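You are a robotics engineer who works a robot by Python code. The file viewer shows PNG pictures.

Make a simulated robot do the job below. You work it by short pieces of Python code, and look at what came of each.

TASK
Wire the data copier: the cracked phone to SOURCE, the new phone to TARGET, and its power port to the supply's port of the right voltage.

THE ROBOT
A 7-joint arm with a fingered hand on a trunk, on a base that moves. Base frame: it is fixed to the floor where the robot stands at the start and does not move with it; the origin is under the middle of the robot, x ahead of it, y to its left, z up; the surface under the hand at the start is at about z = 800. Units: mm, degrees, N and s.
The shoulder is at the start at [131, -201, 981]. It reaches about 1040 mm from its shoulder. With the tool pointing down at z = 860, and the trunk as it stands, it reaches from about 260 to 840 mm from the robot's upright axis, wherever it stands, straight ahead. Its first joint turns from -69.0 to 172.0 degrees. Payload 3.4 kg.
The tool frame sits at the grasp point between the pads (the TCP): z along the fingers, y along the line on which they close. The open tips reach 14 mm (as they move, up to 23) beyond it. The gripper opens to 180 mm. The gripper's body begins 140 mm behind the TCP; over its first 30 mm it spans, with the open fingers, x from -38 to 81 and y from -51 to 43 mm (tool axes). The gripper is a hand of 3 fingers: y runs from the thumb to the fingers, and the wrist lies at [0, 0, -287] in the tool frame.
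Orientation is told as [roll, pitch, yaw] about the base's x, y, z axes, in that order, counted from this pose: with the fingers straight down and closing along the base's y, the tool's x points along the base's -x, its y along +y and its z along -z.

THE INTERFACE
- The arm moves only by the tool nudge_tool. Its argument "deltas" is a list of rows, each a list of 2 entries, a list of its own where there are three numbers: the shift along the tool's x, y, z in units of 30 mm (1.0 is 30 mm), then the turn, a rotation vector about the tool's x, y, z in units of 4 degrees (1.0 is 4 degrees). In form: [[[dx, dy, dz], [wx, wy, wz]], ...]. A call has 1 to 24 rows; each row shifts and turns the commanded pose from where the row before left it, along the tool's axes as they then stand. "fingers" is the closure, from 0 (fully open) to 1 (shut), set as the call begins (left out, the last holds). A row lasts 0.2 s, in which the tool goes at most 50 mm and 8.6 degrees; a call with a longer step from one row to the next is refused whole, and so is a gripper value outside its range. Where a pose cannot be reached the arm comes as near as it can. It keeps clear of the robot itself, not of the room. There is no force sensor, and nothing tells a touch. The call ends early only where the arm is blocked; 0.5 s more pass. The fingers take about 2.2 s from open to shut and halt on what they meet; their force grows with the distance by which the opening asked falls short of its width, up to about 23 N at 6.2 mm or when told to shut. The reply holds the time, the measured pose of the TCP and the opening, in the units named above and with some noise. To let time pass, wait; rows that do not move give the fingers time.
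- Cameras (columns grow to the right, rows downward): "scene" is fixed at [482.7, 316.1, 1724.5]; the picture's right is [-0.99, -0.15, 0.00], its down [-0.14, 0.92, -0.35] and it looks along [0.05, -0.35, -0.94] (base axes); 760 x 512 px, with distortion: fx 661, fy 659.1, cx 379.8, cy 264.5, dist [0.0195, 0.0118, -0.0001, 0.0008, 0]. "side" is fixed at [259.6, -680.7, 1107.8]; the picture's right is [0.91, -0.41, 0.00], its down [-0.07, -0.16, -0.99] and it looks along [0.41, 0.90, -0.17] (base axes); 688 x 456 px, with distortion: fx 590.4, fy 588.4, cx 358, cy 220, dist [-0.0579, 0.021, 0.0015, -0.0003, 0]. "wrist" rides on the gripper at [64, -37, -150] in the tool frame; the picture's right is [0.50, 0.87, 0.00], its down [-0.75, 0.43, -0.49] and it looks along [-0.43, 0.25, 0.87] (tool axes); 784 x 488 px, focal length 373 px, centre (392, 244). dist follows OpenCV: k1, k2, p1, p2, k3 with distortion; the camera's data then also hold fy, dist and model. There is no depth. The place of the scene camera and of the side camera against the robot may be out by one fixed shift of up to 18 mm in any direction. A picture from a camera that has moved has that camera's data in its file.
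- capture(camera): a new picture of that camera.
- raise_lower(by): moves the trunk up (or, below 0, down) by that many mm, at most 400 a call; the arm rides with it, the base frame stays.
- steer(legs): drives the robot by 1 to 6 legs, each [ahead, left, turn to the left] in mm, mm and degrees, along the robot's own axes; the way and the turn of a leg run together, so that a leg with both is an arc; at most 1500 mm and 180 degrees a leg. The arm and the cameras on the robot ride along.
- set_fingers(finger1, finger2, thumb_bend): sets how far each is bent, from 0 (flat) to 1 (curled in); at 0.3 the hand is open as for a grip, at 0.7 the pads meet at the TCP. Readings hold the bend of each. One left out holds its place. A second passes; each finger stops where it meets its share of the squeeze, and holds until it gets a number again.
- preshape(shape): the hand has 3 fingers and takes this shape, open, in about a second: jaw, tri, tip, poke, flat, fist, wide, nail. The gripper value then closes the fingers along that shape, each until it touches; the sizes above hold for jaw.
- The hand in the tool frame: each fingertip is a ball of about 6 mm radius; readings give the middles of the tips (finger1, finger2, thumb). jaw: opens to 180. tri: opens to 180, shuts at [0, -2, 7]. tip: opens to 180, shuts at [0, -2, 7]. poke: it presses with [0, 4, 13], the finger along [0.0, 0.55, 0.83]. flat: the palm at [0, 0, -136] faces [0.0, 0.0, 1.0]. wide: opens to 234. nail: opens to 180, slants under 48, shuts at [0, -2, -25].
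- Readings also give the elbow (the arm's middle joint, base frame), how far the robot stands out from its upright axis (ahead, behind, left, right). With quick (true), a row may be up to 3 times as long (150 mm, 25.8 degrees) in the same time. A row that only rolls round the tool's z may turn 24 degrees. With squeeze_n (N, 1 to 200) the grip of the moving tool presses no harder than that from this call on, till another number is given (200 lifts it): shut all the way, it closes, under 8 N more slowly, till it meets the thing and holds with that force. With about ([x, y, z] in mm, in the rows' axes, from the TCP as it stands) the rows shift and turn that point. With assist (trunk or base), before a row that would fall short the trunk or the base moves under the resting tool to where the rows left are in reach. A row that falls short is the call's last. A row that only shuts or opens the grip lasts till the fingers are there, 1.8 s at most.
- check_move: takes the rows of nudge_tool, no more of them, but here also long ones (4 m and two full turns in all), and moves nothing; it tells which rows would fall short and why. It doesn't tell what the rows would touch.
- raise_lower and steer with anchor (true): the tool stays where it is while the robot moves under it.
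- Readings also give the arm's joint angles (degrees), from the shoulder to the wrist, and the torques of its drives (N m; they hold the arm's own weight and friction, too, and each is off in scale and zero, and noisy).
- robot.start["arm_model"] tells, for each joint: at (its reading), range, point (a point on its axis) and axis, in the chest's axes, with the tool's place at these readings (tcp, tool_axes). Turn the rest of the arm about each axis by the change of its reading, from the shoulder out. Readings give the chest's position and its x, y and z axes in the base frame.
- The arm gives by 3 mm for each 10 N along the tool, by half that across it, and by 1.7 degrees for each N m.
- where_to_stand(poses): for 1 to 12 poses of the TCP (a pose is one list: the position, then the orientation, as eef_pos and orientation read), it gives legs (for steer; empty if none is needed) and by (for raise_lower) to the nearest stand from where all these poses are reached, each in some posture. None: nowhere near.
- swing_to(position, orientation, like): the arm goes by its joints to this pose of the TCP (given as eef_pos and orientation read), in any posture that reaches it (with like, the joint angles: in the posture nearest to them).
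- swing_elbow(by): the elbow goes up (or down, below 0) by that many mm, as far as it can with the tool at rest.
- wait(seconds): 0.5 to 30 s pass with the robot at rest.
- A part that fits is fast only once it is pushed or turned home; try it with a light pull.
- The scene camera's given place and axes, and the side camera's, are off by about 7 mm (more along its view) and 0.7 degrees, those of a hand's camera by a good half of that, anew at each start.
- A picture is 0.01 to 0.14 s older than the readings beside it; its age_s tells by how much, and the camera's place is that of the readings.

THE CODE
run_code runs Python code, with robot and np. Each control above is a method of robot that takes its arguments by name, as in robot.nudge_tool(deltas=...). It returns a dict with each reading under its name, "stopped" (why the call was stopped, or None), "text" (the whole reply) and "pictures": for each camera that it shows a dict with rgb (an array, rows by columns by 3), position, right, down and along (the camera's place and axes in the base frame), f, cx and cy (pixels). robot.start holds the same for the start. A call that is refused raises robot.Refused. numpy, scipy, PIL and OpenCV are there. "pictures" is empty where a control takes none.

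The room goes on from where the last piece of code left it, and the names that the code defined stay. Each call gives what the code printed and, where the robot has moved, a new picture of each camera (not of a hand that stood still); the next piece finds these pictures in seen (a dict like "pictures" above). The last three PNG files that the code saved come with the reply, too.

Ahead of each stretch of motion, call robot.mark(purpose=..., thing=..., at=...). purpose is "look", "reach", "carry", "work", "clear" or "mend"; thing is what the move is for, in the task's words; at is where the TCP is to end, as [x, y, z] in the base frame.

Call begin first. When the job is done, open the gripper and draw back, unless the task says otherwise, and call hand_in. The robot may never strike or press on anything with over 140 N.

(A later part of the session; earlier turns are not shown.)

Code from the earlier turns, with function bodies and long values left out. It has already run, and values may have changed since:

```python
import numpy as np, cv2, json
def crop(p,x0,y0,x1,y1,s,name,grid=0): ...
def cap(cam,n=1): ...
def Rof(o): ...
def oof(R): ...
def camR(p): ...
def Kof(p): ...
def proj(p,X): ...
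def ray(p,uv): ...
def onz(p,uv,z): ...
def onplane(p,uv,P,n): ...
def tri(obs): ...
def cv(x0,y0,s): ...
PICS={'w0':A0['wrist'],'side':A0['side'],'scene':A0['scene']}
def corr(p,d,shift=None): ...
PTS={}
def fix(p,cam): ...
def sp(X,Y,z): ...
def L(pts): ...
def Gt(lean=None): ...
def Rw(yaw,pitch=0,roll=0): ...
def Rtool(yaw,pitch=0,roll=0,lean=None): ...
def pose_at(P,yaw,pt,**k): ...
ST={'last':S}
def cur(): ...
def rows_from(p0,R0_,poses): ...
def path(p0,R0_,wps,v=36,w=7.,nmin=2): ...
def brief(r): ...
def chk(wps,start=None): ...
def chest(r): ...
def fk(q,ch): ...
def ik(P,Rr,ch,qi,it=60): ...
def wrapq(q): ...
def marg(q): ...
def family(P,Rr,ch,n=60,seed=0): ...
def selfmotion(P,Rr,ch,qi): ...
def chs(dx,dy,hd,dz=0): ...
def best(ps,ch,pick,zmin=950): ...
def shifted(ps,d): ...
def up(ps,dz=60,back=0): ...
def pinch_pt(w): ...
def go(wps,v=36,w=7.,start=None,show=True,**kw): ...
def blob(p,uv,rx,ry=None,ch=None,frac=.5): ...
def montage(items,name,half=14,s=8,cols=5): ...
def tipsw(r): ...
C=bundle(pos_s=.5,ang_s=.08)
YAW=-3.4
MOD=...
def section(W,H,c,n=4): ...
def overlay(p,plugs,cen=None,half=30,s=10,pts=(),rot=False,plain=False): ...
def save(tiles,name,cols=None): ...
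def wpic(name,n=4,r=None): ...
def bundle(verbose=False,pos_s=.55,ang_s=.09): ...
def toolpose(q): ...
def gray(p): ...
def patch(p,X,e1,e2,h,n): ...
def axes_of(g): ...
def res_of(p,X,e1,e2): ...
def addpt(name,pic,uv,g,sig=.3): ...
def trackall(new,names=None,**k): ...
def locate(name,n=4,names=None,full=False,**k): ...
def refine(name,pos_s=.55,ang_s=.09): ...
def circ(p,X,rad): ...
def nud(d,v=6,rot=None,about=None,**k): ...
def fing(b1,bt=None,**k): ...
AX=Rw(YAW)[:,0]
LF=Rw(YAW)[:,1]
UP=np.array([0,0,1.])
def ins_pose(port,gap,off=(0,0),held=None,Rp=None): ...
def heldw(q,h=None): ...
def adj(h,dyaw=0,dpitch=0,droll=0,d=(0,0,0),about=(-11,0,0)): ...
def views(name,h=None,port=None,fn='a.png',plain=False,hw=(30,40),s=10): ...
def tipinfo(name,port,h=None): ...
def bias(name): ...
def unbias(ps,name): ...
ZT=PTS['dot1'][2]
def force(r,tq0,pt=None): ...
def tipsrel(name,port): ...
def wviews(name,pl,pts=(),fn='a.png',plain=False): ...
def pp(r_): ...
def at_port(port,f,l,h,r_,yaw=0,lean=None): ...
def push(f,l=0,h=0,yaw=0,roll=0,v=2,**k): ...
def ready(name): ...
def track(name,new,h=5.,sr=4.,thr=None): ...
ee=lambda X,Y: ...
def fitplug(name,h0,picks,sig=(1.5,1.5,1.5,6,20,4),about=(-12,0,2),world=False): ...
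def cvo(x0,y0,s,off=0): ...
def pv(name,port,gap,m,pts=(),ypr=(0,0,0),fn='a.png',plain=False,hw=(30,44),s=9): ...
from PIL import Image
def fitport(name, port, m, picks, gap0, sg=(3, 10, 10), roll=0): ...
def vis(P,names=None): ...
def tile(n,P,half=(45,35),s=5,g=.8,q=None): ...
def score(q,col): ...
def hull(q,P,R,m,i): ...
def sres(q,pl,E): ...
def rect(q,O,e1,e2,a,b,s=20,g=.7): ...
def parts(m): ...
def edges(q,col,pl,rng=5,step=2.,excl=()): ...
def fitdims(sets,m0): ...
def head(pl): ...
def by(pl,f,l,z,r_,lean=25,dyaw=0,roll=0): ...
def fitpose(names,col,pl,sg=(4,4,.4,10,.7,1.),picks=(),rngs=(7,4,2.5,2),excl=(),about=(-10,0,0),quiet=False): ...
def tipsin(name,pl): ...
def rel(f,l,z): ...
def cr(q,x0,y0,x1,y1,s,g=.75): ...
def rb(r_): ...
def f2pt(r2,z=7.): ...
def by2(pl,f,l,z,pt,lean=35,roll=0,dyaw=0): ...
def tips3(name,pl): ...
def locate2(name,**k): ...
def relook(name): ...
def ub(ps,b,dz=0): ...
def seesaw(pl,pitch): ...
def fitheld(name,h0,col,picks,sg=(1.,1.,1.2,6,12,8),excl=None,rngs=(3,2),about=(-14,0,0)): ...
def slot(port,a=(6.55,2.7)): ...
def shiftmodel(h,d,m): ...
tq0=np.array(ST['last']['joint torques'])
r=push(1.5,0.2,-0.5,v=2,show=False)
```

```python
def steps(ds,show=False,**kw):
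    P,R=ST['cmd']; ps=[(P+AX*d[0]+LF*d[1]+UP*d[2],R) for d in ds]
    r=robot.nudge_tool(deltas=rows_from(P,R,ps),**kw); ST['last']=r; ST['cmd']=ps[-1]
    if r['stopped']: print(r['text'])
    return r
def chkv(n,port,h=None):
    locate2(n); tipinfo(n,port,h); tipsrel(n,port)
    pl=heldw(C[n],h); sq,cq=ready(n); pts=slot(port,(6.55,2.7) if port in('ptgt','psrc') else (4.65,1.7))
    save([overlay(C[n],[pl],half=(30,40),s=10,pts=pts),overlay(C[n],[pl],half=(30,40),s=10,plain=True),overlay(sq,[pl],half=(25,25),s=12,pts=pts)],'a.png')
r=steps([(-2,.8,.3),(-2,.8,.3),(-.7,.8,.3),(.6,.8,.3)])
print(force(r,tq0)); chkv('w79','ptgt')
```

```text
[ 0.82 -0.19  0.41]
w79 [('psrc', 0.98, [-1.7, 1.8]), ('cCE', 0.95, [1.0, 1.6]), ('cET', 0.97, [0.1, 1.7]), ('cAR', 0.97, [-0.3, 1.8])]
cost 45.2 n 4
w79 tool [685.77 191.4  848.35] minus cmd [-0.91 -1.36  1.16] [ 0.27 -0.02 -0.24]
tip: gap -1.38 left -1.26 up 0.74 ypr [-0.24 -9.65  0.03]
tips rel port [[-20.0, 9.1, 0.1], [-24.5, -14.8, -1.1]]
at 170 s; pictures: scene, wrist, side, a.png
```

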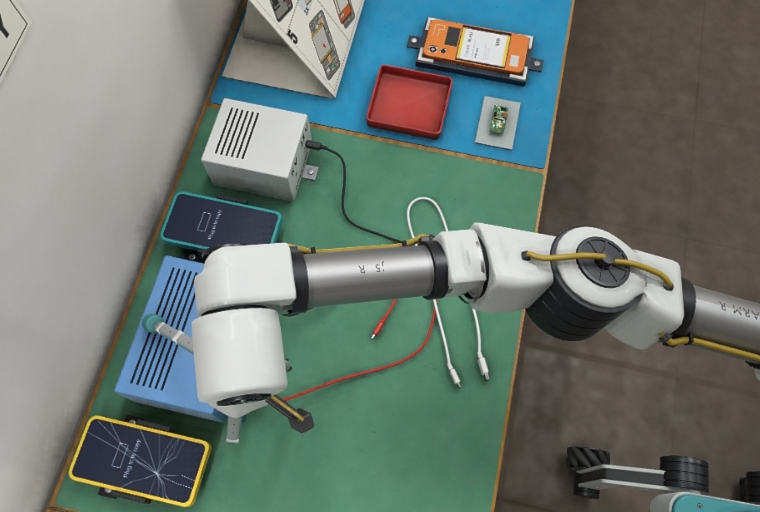

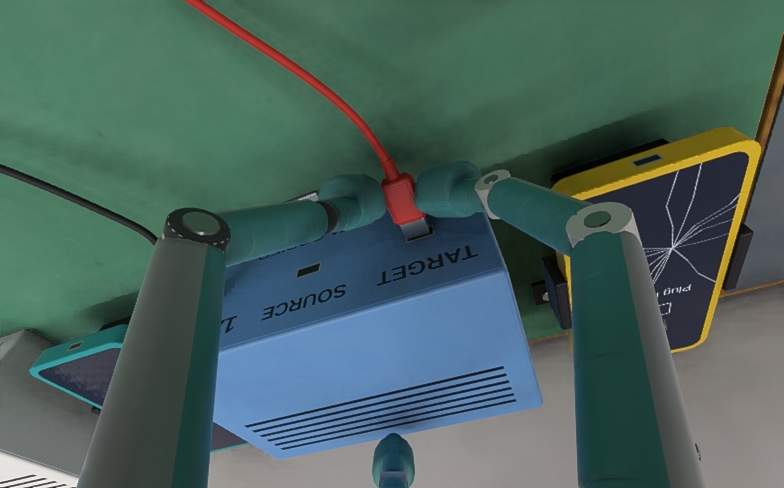

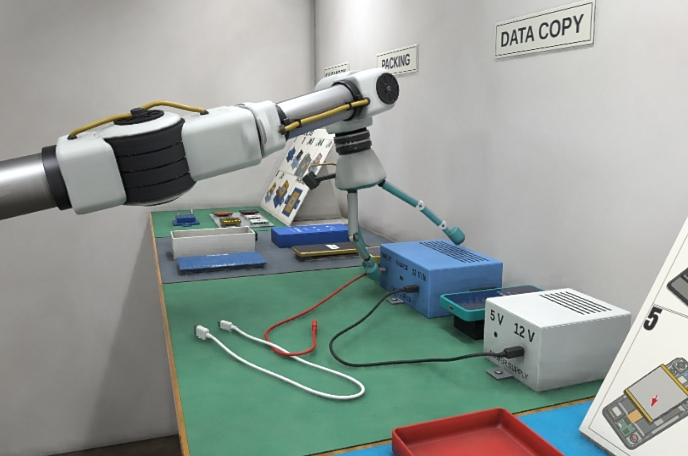

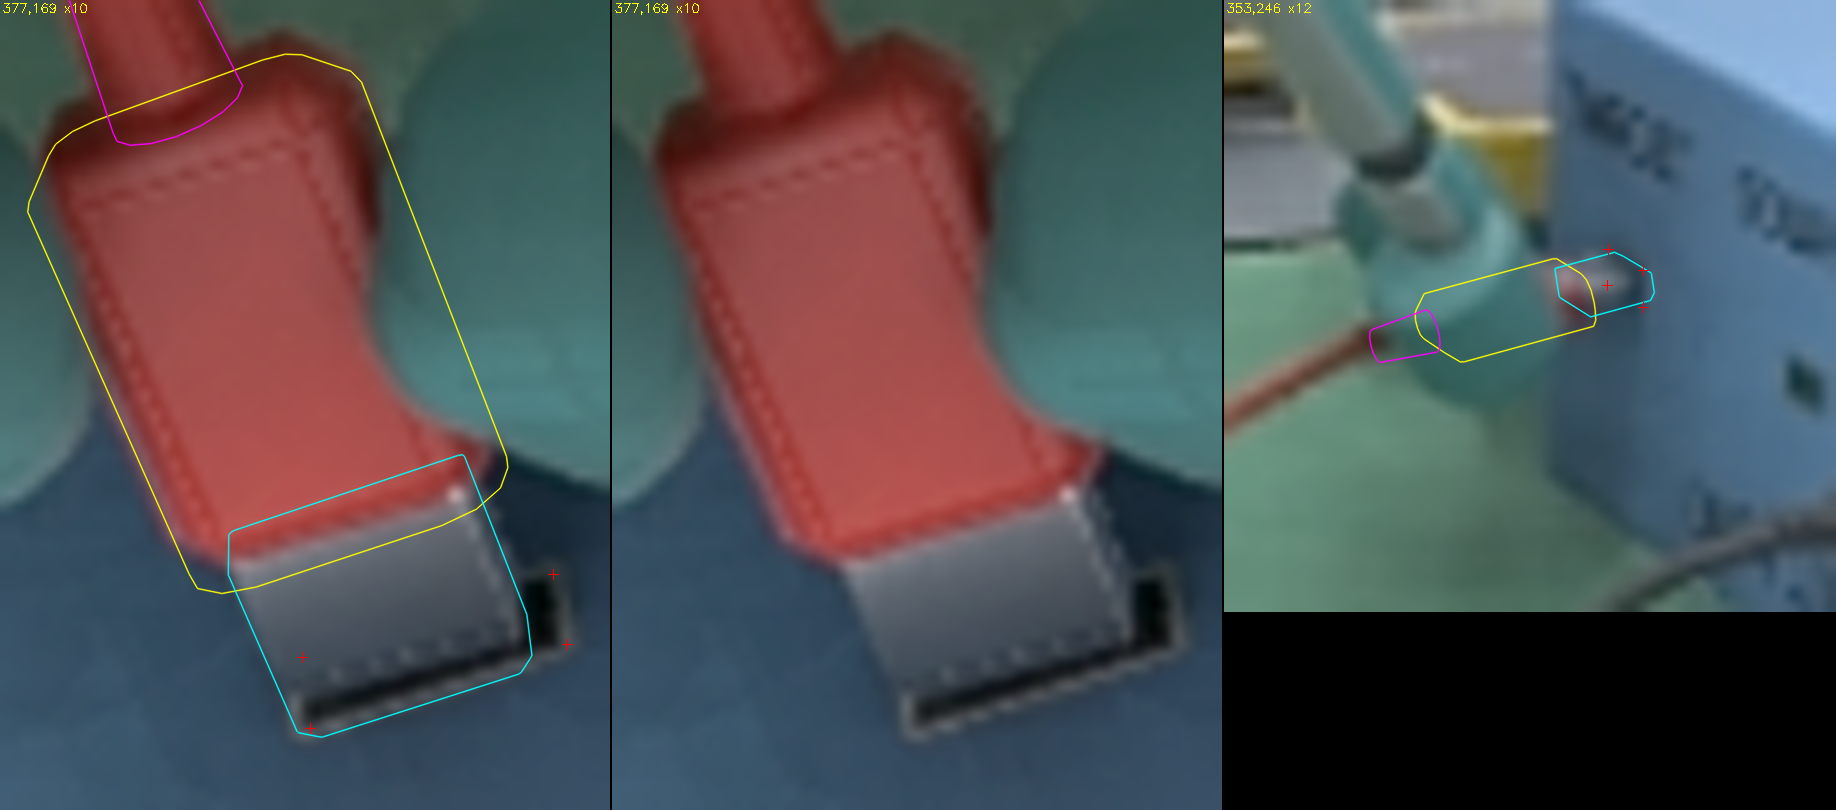

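```python
r=steps([(-1.2,.6,0),(-1.6,1.4,-.1)])
print(force(r,tq0)); chkv('w80','ptgt')
```

```text
[-0.17  0.13 -0.68]
w80 [('psrc', 0.98, [-2.9, 0.1]), ('ptgt', 0.97, [-1.8, 0.3]), ('c12', 0.96, [0.1, -0.1]), ('cCE', 0.96, [-0.2, 0.0]), ('cER', 0.9, [0.1, 0.3]), ('cCO', 0.91, [-1.9, 0.8]), ('cDA', 0.91, [-0.4, 0.6]), ('cET', 0.97, [-0.5, 0.3]), ('cAR', 0.97, [-0.7, 0.4])]
cost 87.2 n 9
w80 tool [684.2  195.05 849.47] minus cmd [-0.97  0.79  2.38] [ 0.21 -0.25 -0.14]
tip: gap 0.39 left 2.31 up 1.93 ypr [-0.14 -9.89 -0.01]
tips rel port [[-19.7, 10.3, 0.6], [-30.0, -13.4, 0.1]]
at 172 s; pictures: scene, wrist, side, a.png
```

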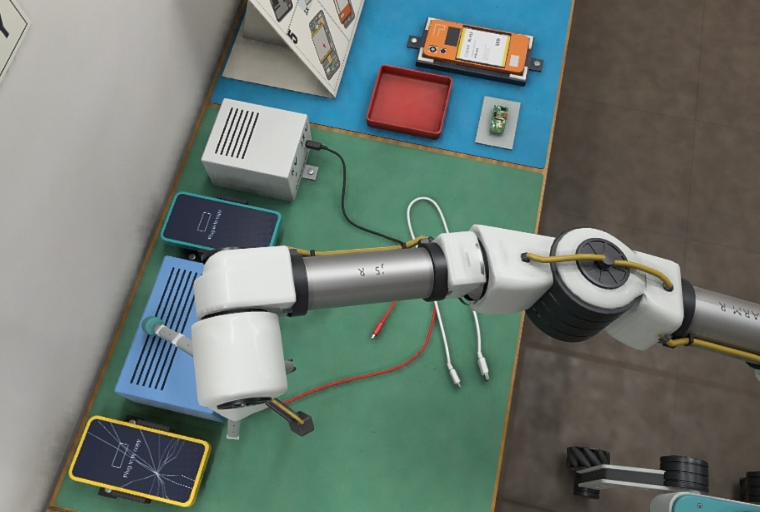

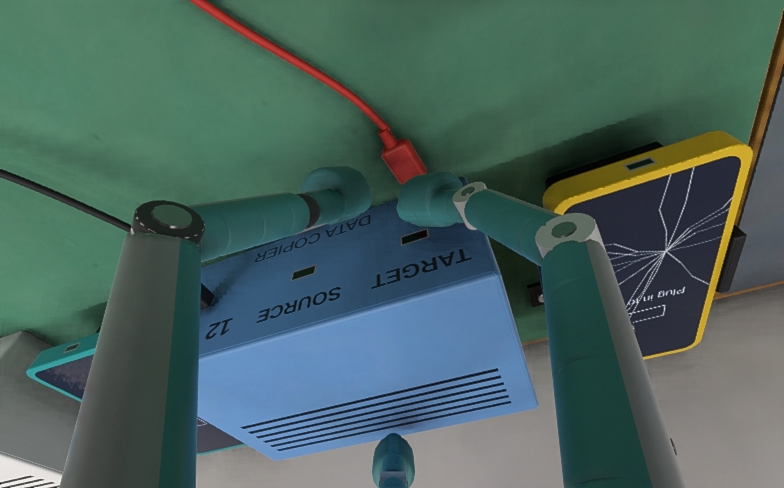

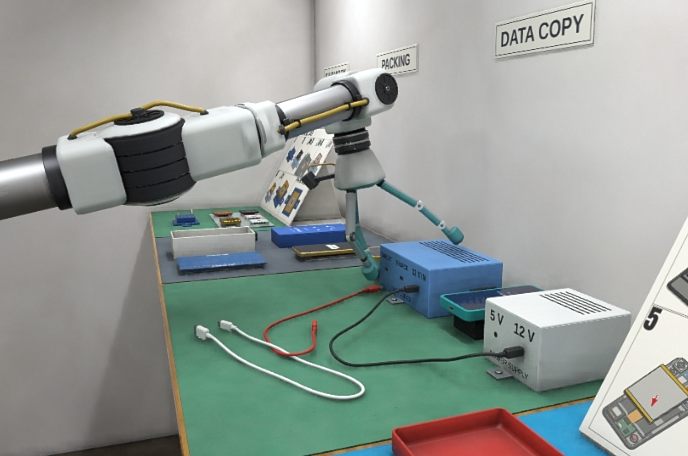

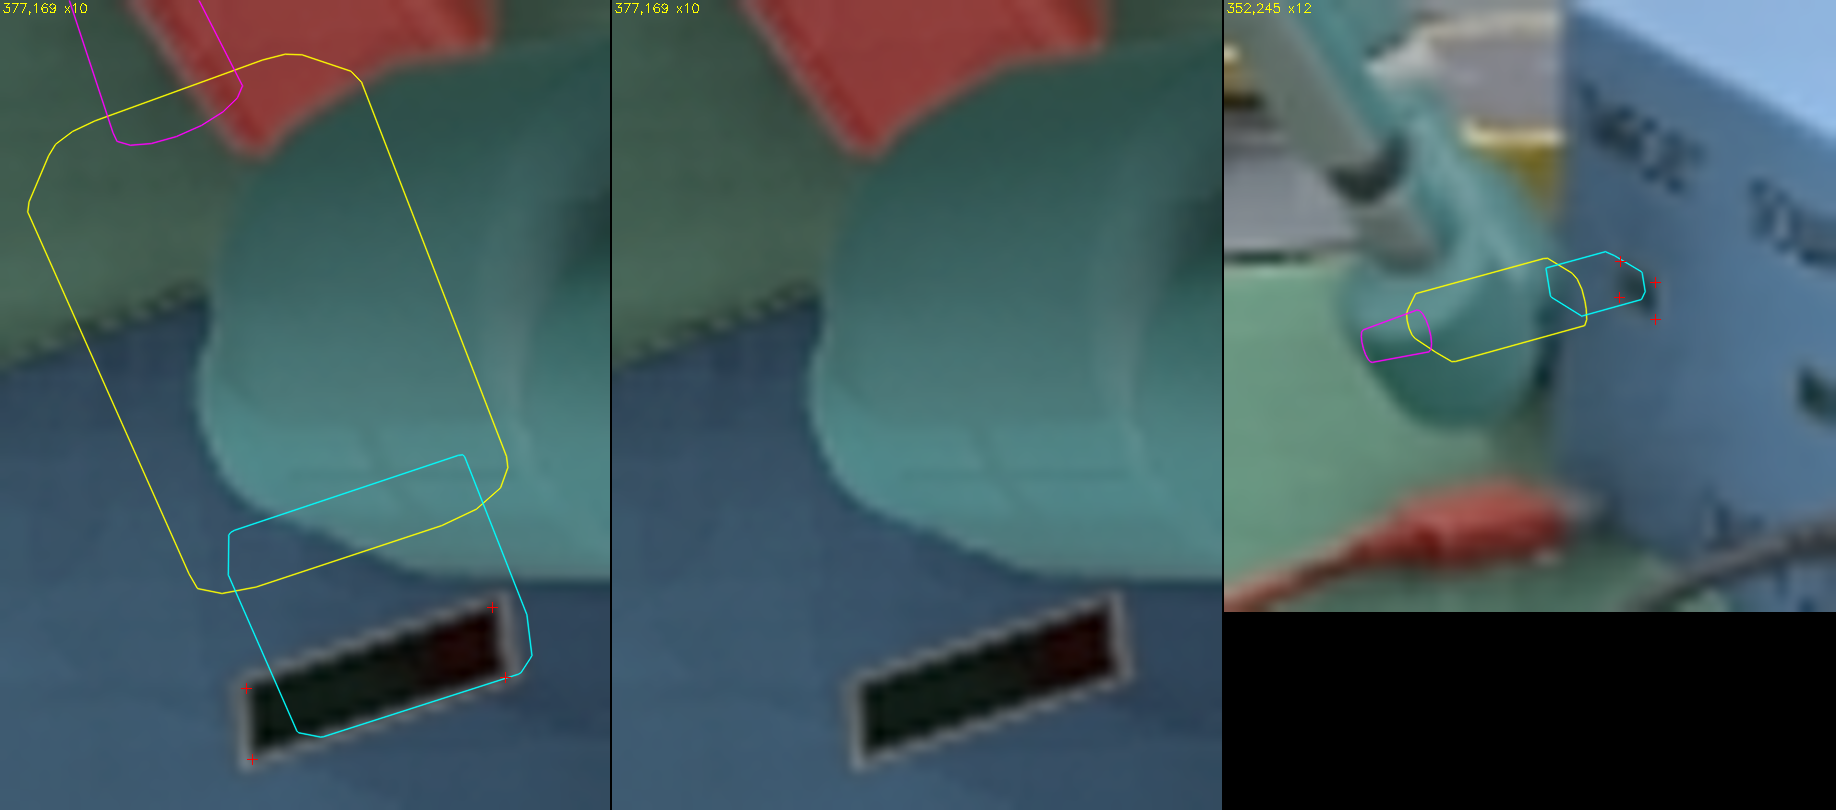

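```python
sq,cq=ready('w80')
q=C['w80']
P0=onz(q,(403,160),ZT+8); print(P0, (P0-PTS['ptgt'])@Rw(YAW))
save([cr(q,355,100,455,215,8),cr(sq,335,265,405,310,14)],'a.png')
print(cq['rgb'].shape); Image.fromarray(cr(cq,200,300,520,460,5)).save('b.png')
brief(ST['last'])
```

```text
[679.59 205.08 809.  ] [-24.7    5.63 -31.58]
(512, 760, 3)
{'stopped': None, 'clock': 171.4, 'eef_pos': [685.9, 193.5, 848.2], 'orientation': [8.1, -9.0, -55.8], 'bend': [0.66, 0.0, 0.66], 'fingertips': [[12.7, 7.7, 7.6], [-118.9, 68.3, -16.1], [0.4, -15.1, 6.8]], 'joint angles': [122.6, 8.9, -79.9, 29.5, -102.1, 94.5, 164.7], 'joint torques': [29.62, -0.29, 5.48, 0.52, 0.55, -0.06, -0.02], 'elbow': [307.6, 56.5, 1053.2]}
at 172 s; pictures: a.png, b.png
```

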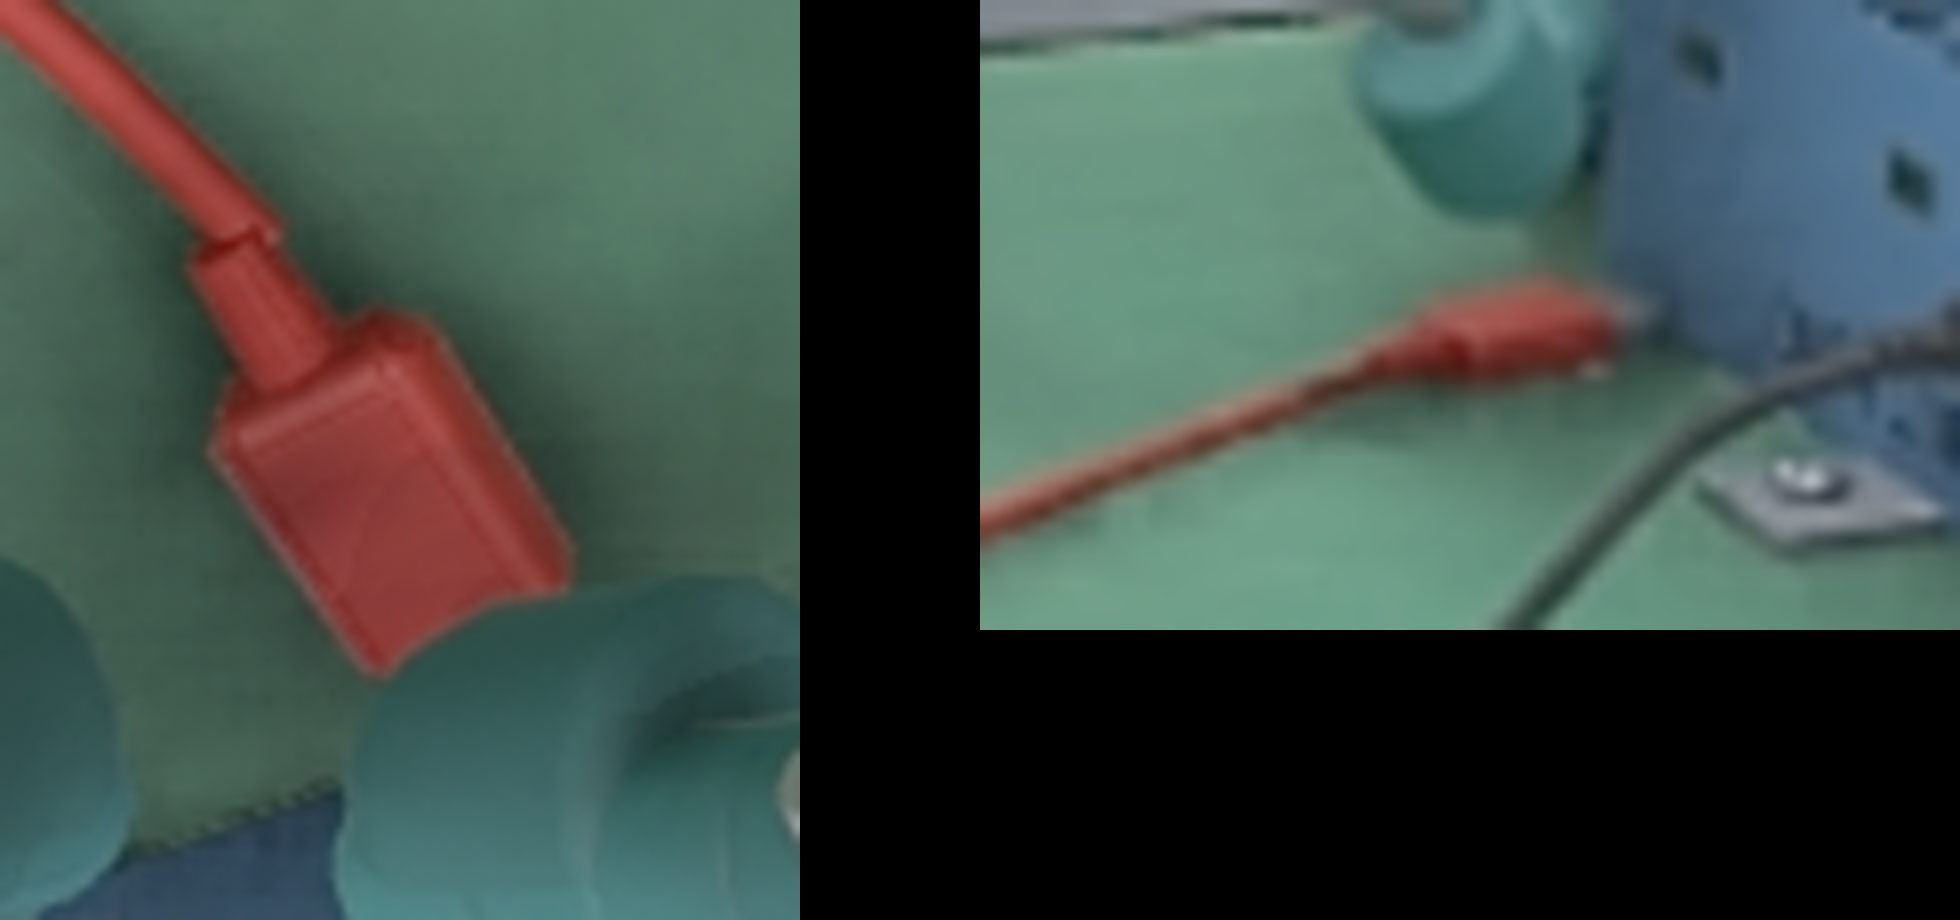

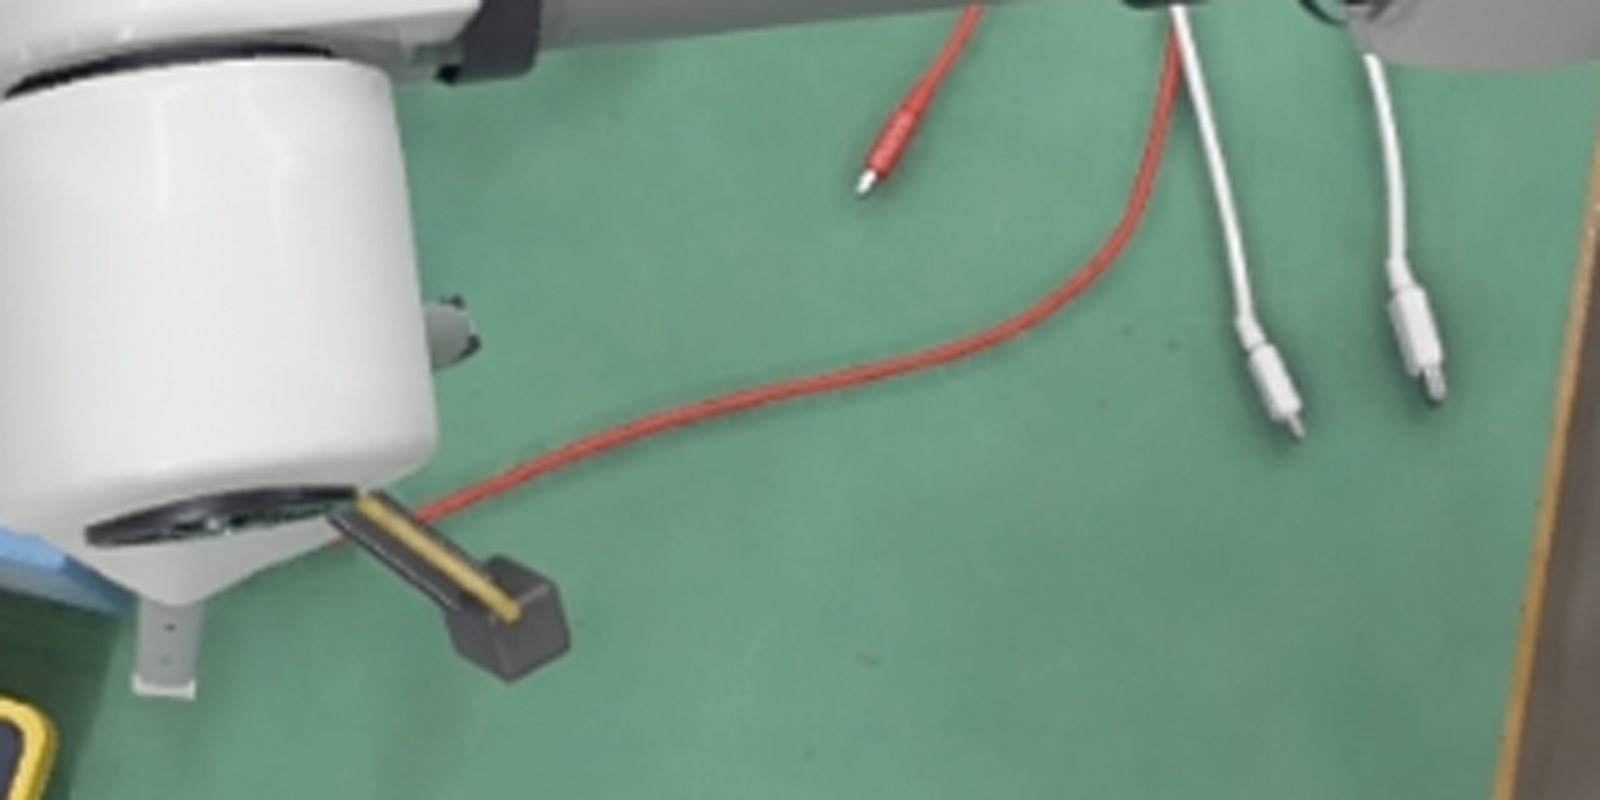

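```python
print(fitpose.__doc__)
pl=(np.array([691.,207,807.]),Rw(12,0,15),MOD['A'])
save([overlay(q,[pl],half=(45,50),s=9),overlay(sq,[pl],half=(30,25),s=14)],'a.png')
```

```text
None
at 172 s; pictures: a.png
```

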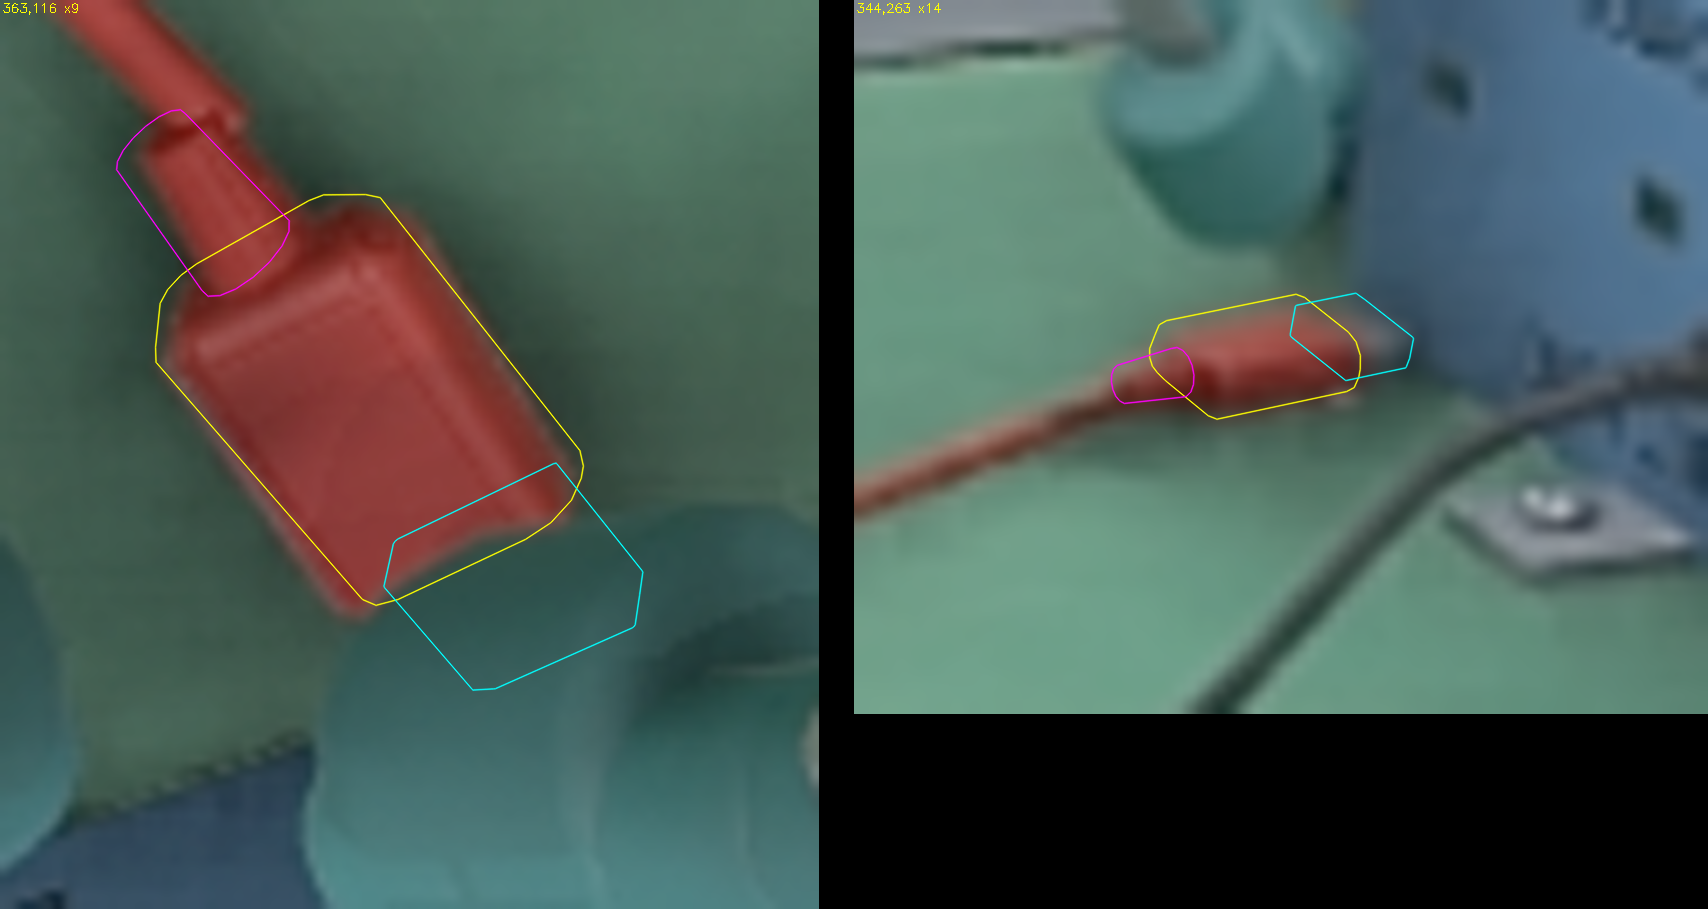

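```python
ex=[np.array([x,y,5.]) for x,y in [(408,181),(413,177),(419,175),(424,175),(404,185)]]
mA=dict(MOD['A']); mA['L']=21.5
pl=fitpose([q,sq],'r',(np.array([691.,206,806.]),Rw(8,0,5),mA),sg=(4,4,2,10,3,15),excl=ex,rngs=(4,3,2))
save([overlay(q,[pl],half=(45,50),s=9),overlay(sq,[pl],half=(30,25),s=14)],'a.png')
print((pl[0]+pl[1][:,0]*10.3-PTS['ptgt'])@Rw(YAW))
```

```text
dx [ 1.27 -0.17  0.4  -0.3  -0.02 -1.33] P [692.28 205.96 806.41] ypr [ 7.7  -0.02  3.67] n [42, 6] rms [0.34, 0.04] picks [] sd [0.52 0.25 0.78 1.03 2.75 9.15]
[ -1.97   9.23 -34.17]
at 172 s; pictures: a.png
```

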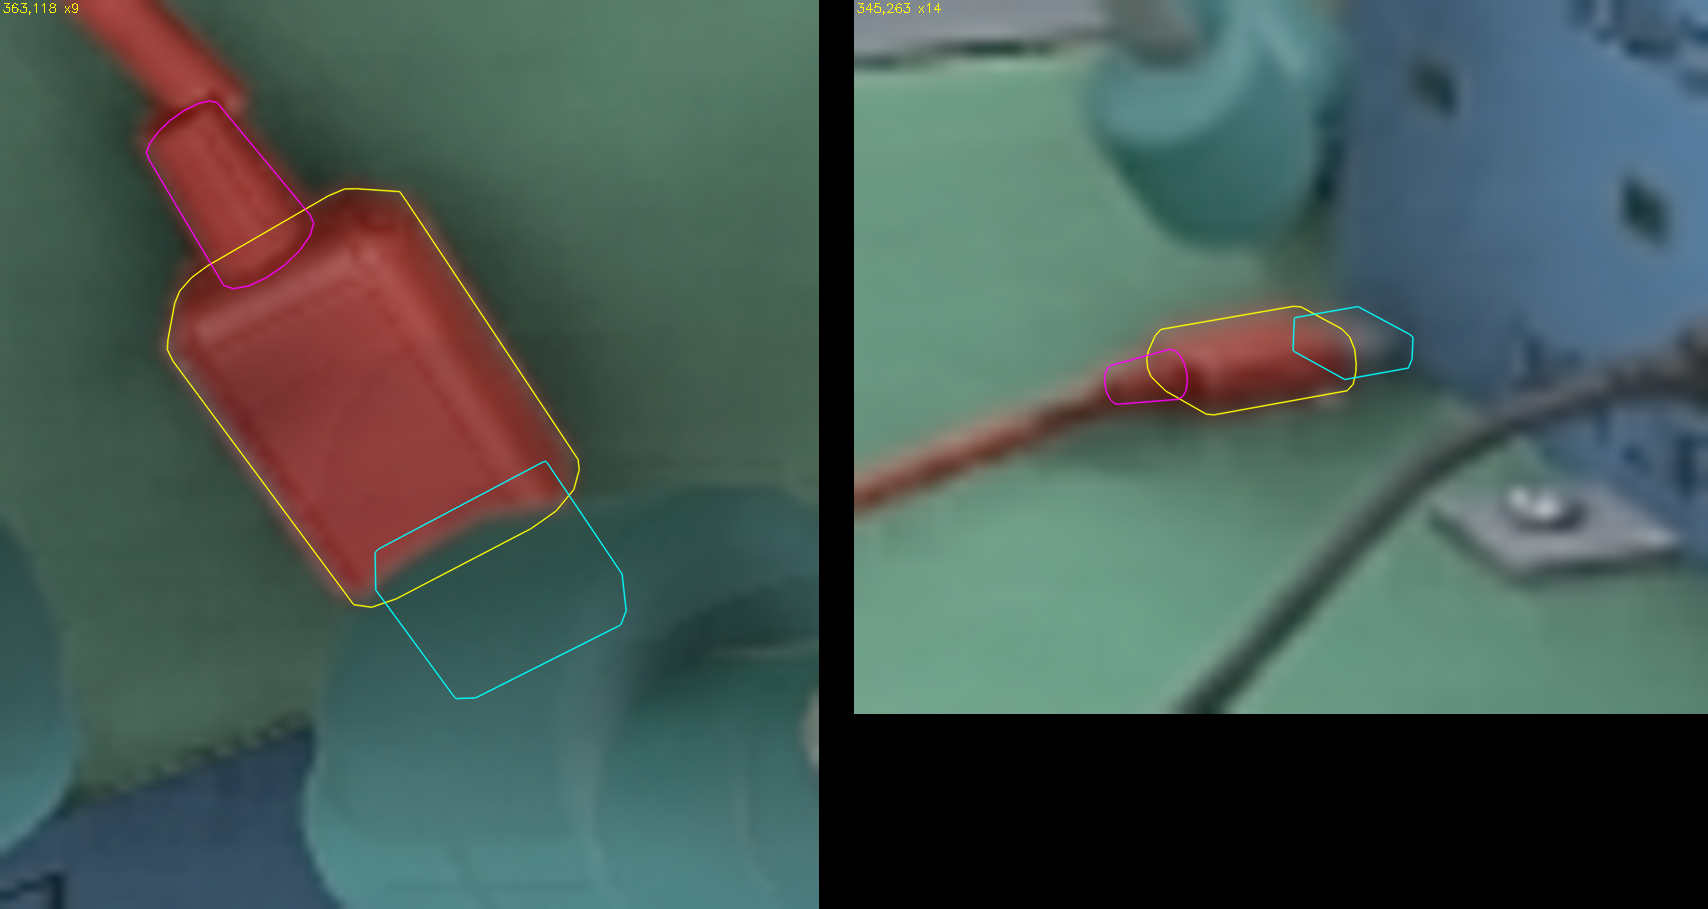

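```python
for i in range(3):
    r=robot.capture(camera='wrist'); print({k:r.get(k) for k in ['clock','bend','fingertips','opening','eef_pos']})
print(r['text'][:1500])
print(list(r.keys()))
for n in ['w70','w71','w72','w73','w74','w78','w79','w80']: print(n,PICS[n]['tips'][[0,2]].tolist())
t=[]
for n in ['w79','w80']:
    im=cr(C[n],290,130,520,260,4).copy()
    P,R=toolpose(C[n])
    for X in P+PICS[n]['tips'][[0,2]]@R.T:
        u=(proj(C[n],X)[0]-[290,130]+.5)*4; rr=6*373/np.linalg.norm(X-C[n]['position'])*4; cv2.circle(im,(int(u[0]),int(u[1])),int(rr),(255,255,0),1)
    t.append(im)
save(t,'a.png')
```

```text
{'clock': None, 'bend': None, 'fingertips': None, 'opening': None, 'eef_pos': None}
{'clock': None, 'bend': None, 'fingertips': None, 'opening': None, 'eef_pos': None}
{'clock': None, 'bend': None, 'fingertips': None, 'opening': None, 'eef_pos': None}
taken
['stopped', 'text', 'taken', 'pictures']
w70 [[16.1, 6.5, 6.1], [-0.7, -11.3, 8.5]]
w71 [[16.4, 7.0, 7.5], [-0.7, -11.3, 8.5]]
w72 [[16.3, 8.6, 5.4], [-0.1, -10.9, 7.5]]
w73 [[16.3, 8.6, 5.4], [-0.1, -10.9, 7.5]]
w74 [[16.3, 8.6, 5.4], [-0.1, -10.9, 7.5]]
w78 [[16.3, 8.6, 5.4], [-0.1, -10.9, 7.5]]
w79 [[15.7, 7.6, 6.4], [-0.1, -10.9, 7.5]]
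w80 [[12.7, 7.7, 7.6], [0.4, -15.1, 6.8]]
at 172 s; pictures: a.png
```

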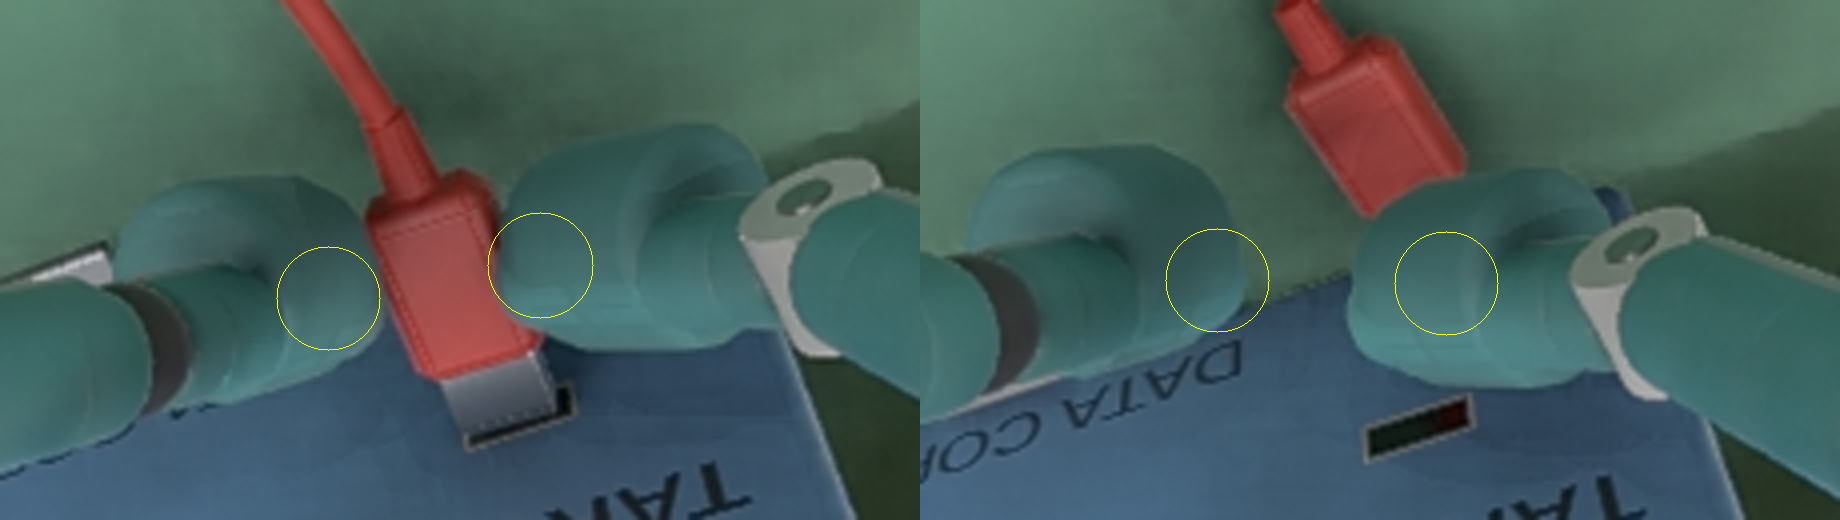

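```python
r=robot.wait(seconds=0.5); ST['last']=r; print(r['text'])
import linecache,glob
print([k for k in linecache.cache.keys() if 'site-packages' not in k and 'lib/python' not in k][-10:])
print(go.__code__.co_filename, steps.__code__.co_filename)
```

```text
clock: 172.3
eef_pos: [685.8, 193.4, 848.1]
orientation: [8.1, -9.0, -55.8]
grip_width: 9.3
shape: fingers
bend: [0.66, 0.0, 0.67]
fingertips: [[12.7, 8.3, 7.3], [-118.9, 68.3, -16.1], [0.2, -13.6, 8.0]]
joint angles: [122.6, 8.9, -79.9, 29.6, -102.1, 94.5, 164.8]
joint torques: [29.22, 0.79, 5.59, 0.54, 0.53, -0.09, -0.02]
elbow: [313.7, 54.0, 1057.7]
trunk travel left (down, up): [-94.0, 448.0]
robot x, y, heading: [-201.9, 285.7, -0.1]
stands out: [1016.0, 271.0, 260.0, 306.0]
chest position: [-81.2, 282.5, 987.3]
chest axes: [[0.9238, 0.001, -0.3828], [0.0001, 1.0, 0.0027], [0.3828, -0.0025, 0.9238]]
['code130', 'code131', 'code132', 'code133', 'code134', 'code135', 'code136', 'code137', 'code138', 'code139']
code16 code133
at 172 s; pictures: scene, wrist, side
```

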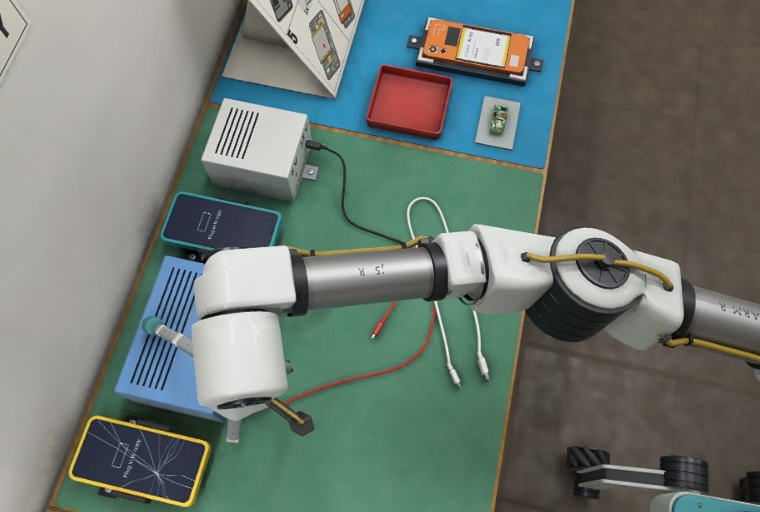

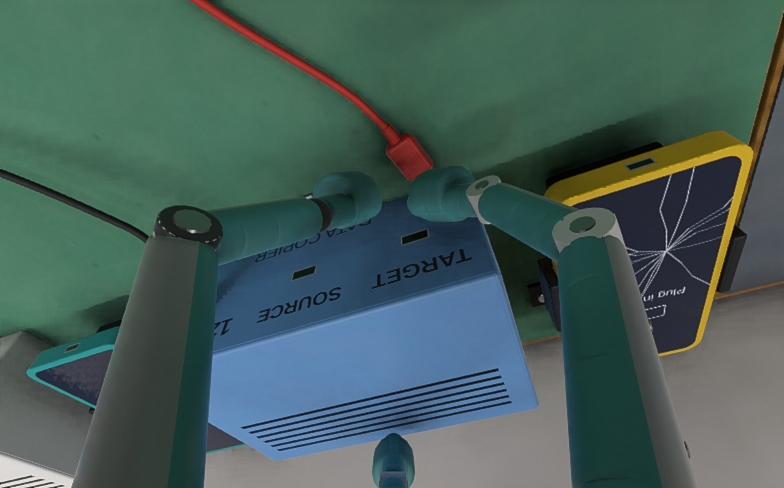

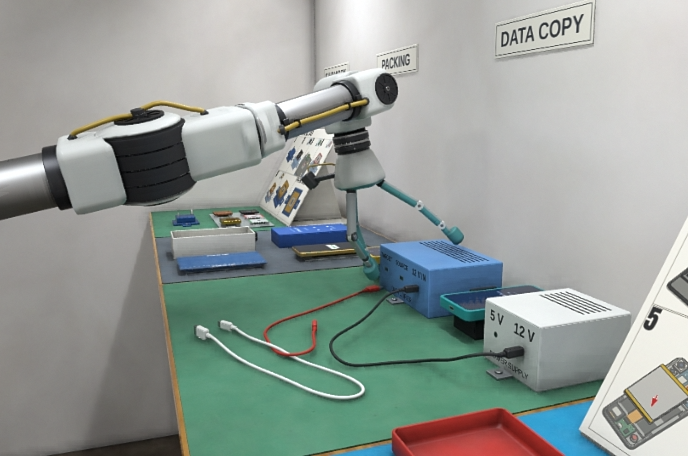

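```python
locate2('w81'); q=C['w81']; sq,cq=ready('w81')
ex=[np.array([x,y,5.]) for x,y in [(416,180),(420,175),(425,171),(431,169)]]
pl=fitpose([q,sq],'r',(np.array([691.,208.5,805.5]),Rw(12,0,5),mA),sg=(4,4,2,10,3,15),excl=ex,rngs=(5,3,2))
save([overlay(q,[pl],half=(45,50),s=9),overlay(sq,[pl],half=(30,25),s=14)],'a.png')
print((pl[0]+pl[1][:,0]*10.3-PTS['ptgt'])@Rw(YAW))
```

```text
w81 [('psrc', 0.98, [-2.8, 0.0]), ('ptgt', 0.97, [0.1, 0.1]), ('c12', 0.86, [0.1, -0.2]), ('cCE', 0.96, [-0.2, -0.1]), ('cET', 0.97, [-0.5, 0.2]), ('cAR', 0.97, [-0.6, 0.3])]
cost 63.5 n 6
w81 tool [684.97 194.11 848.57] minus cmd [-0.19 -0.15  1.48] [ 0.13 -0.26 -0.21]
dx [ 0.47  0.78  0.29 -0.5  -0.21 -0.6 ] P [691.32 209.28 805.82] ypr [11.5  -0.21  4.4 ] n [46, 6] rms [0.22, 0.06] picks [] sd [0.5  0.23 0.87 0.85 2.73 5.98]
[ -3.29  13.16 -34.72]
at 172 s; pictures: a.png
```

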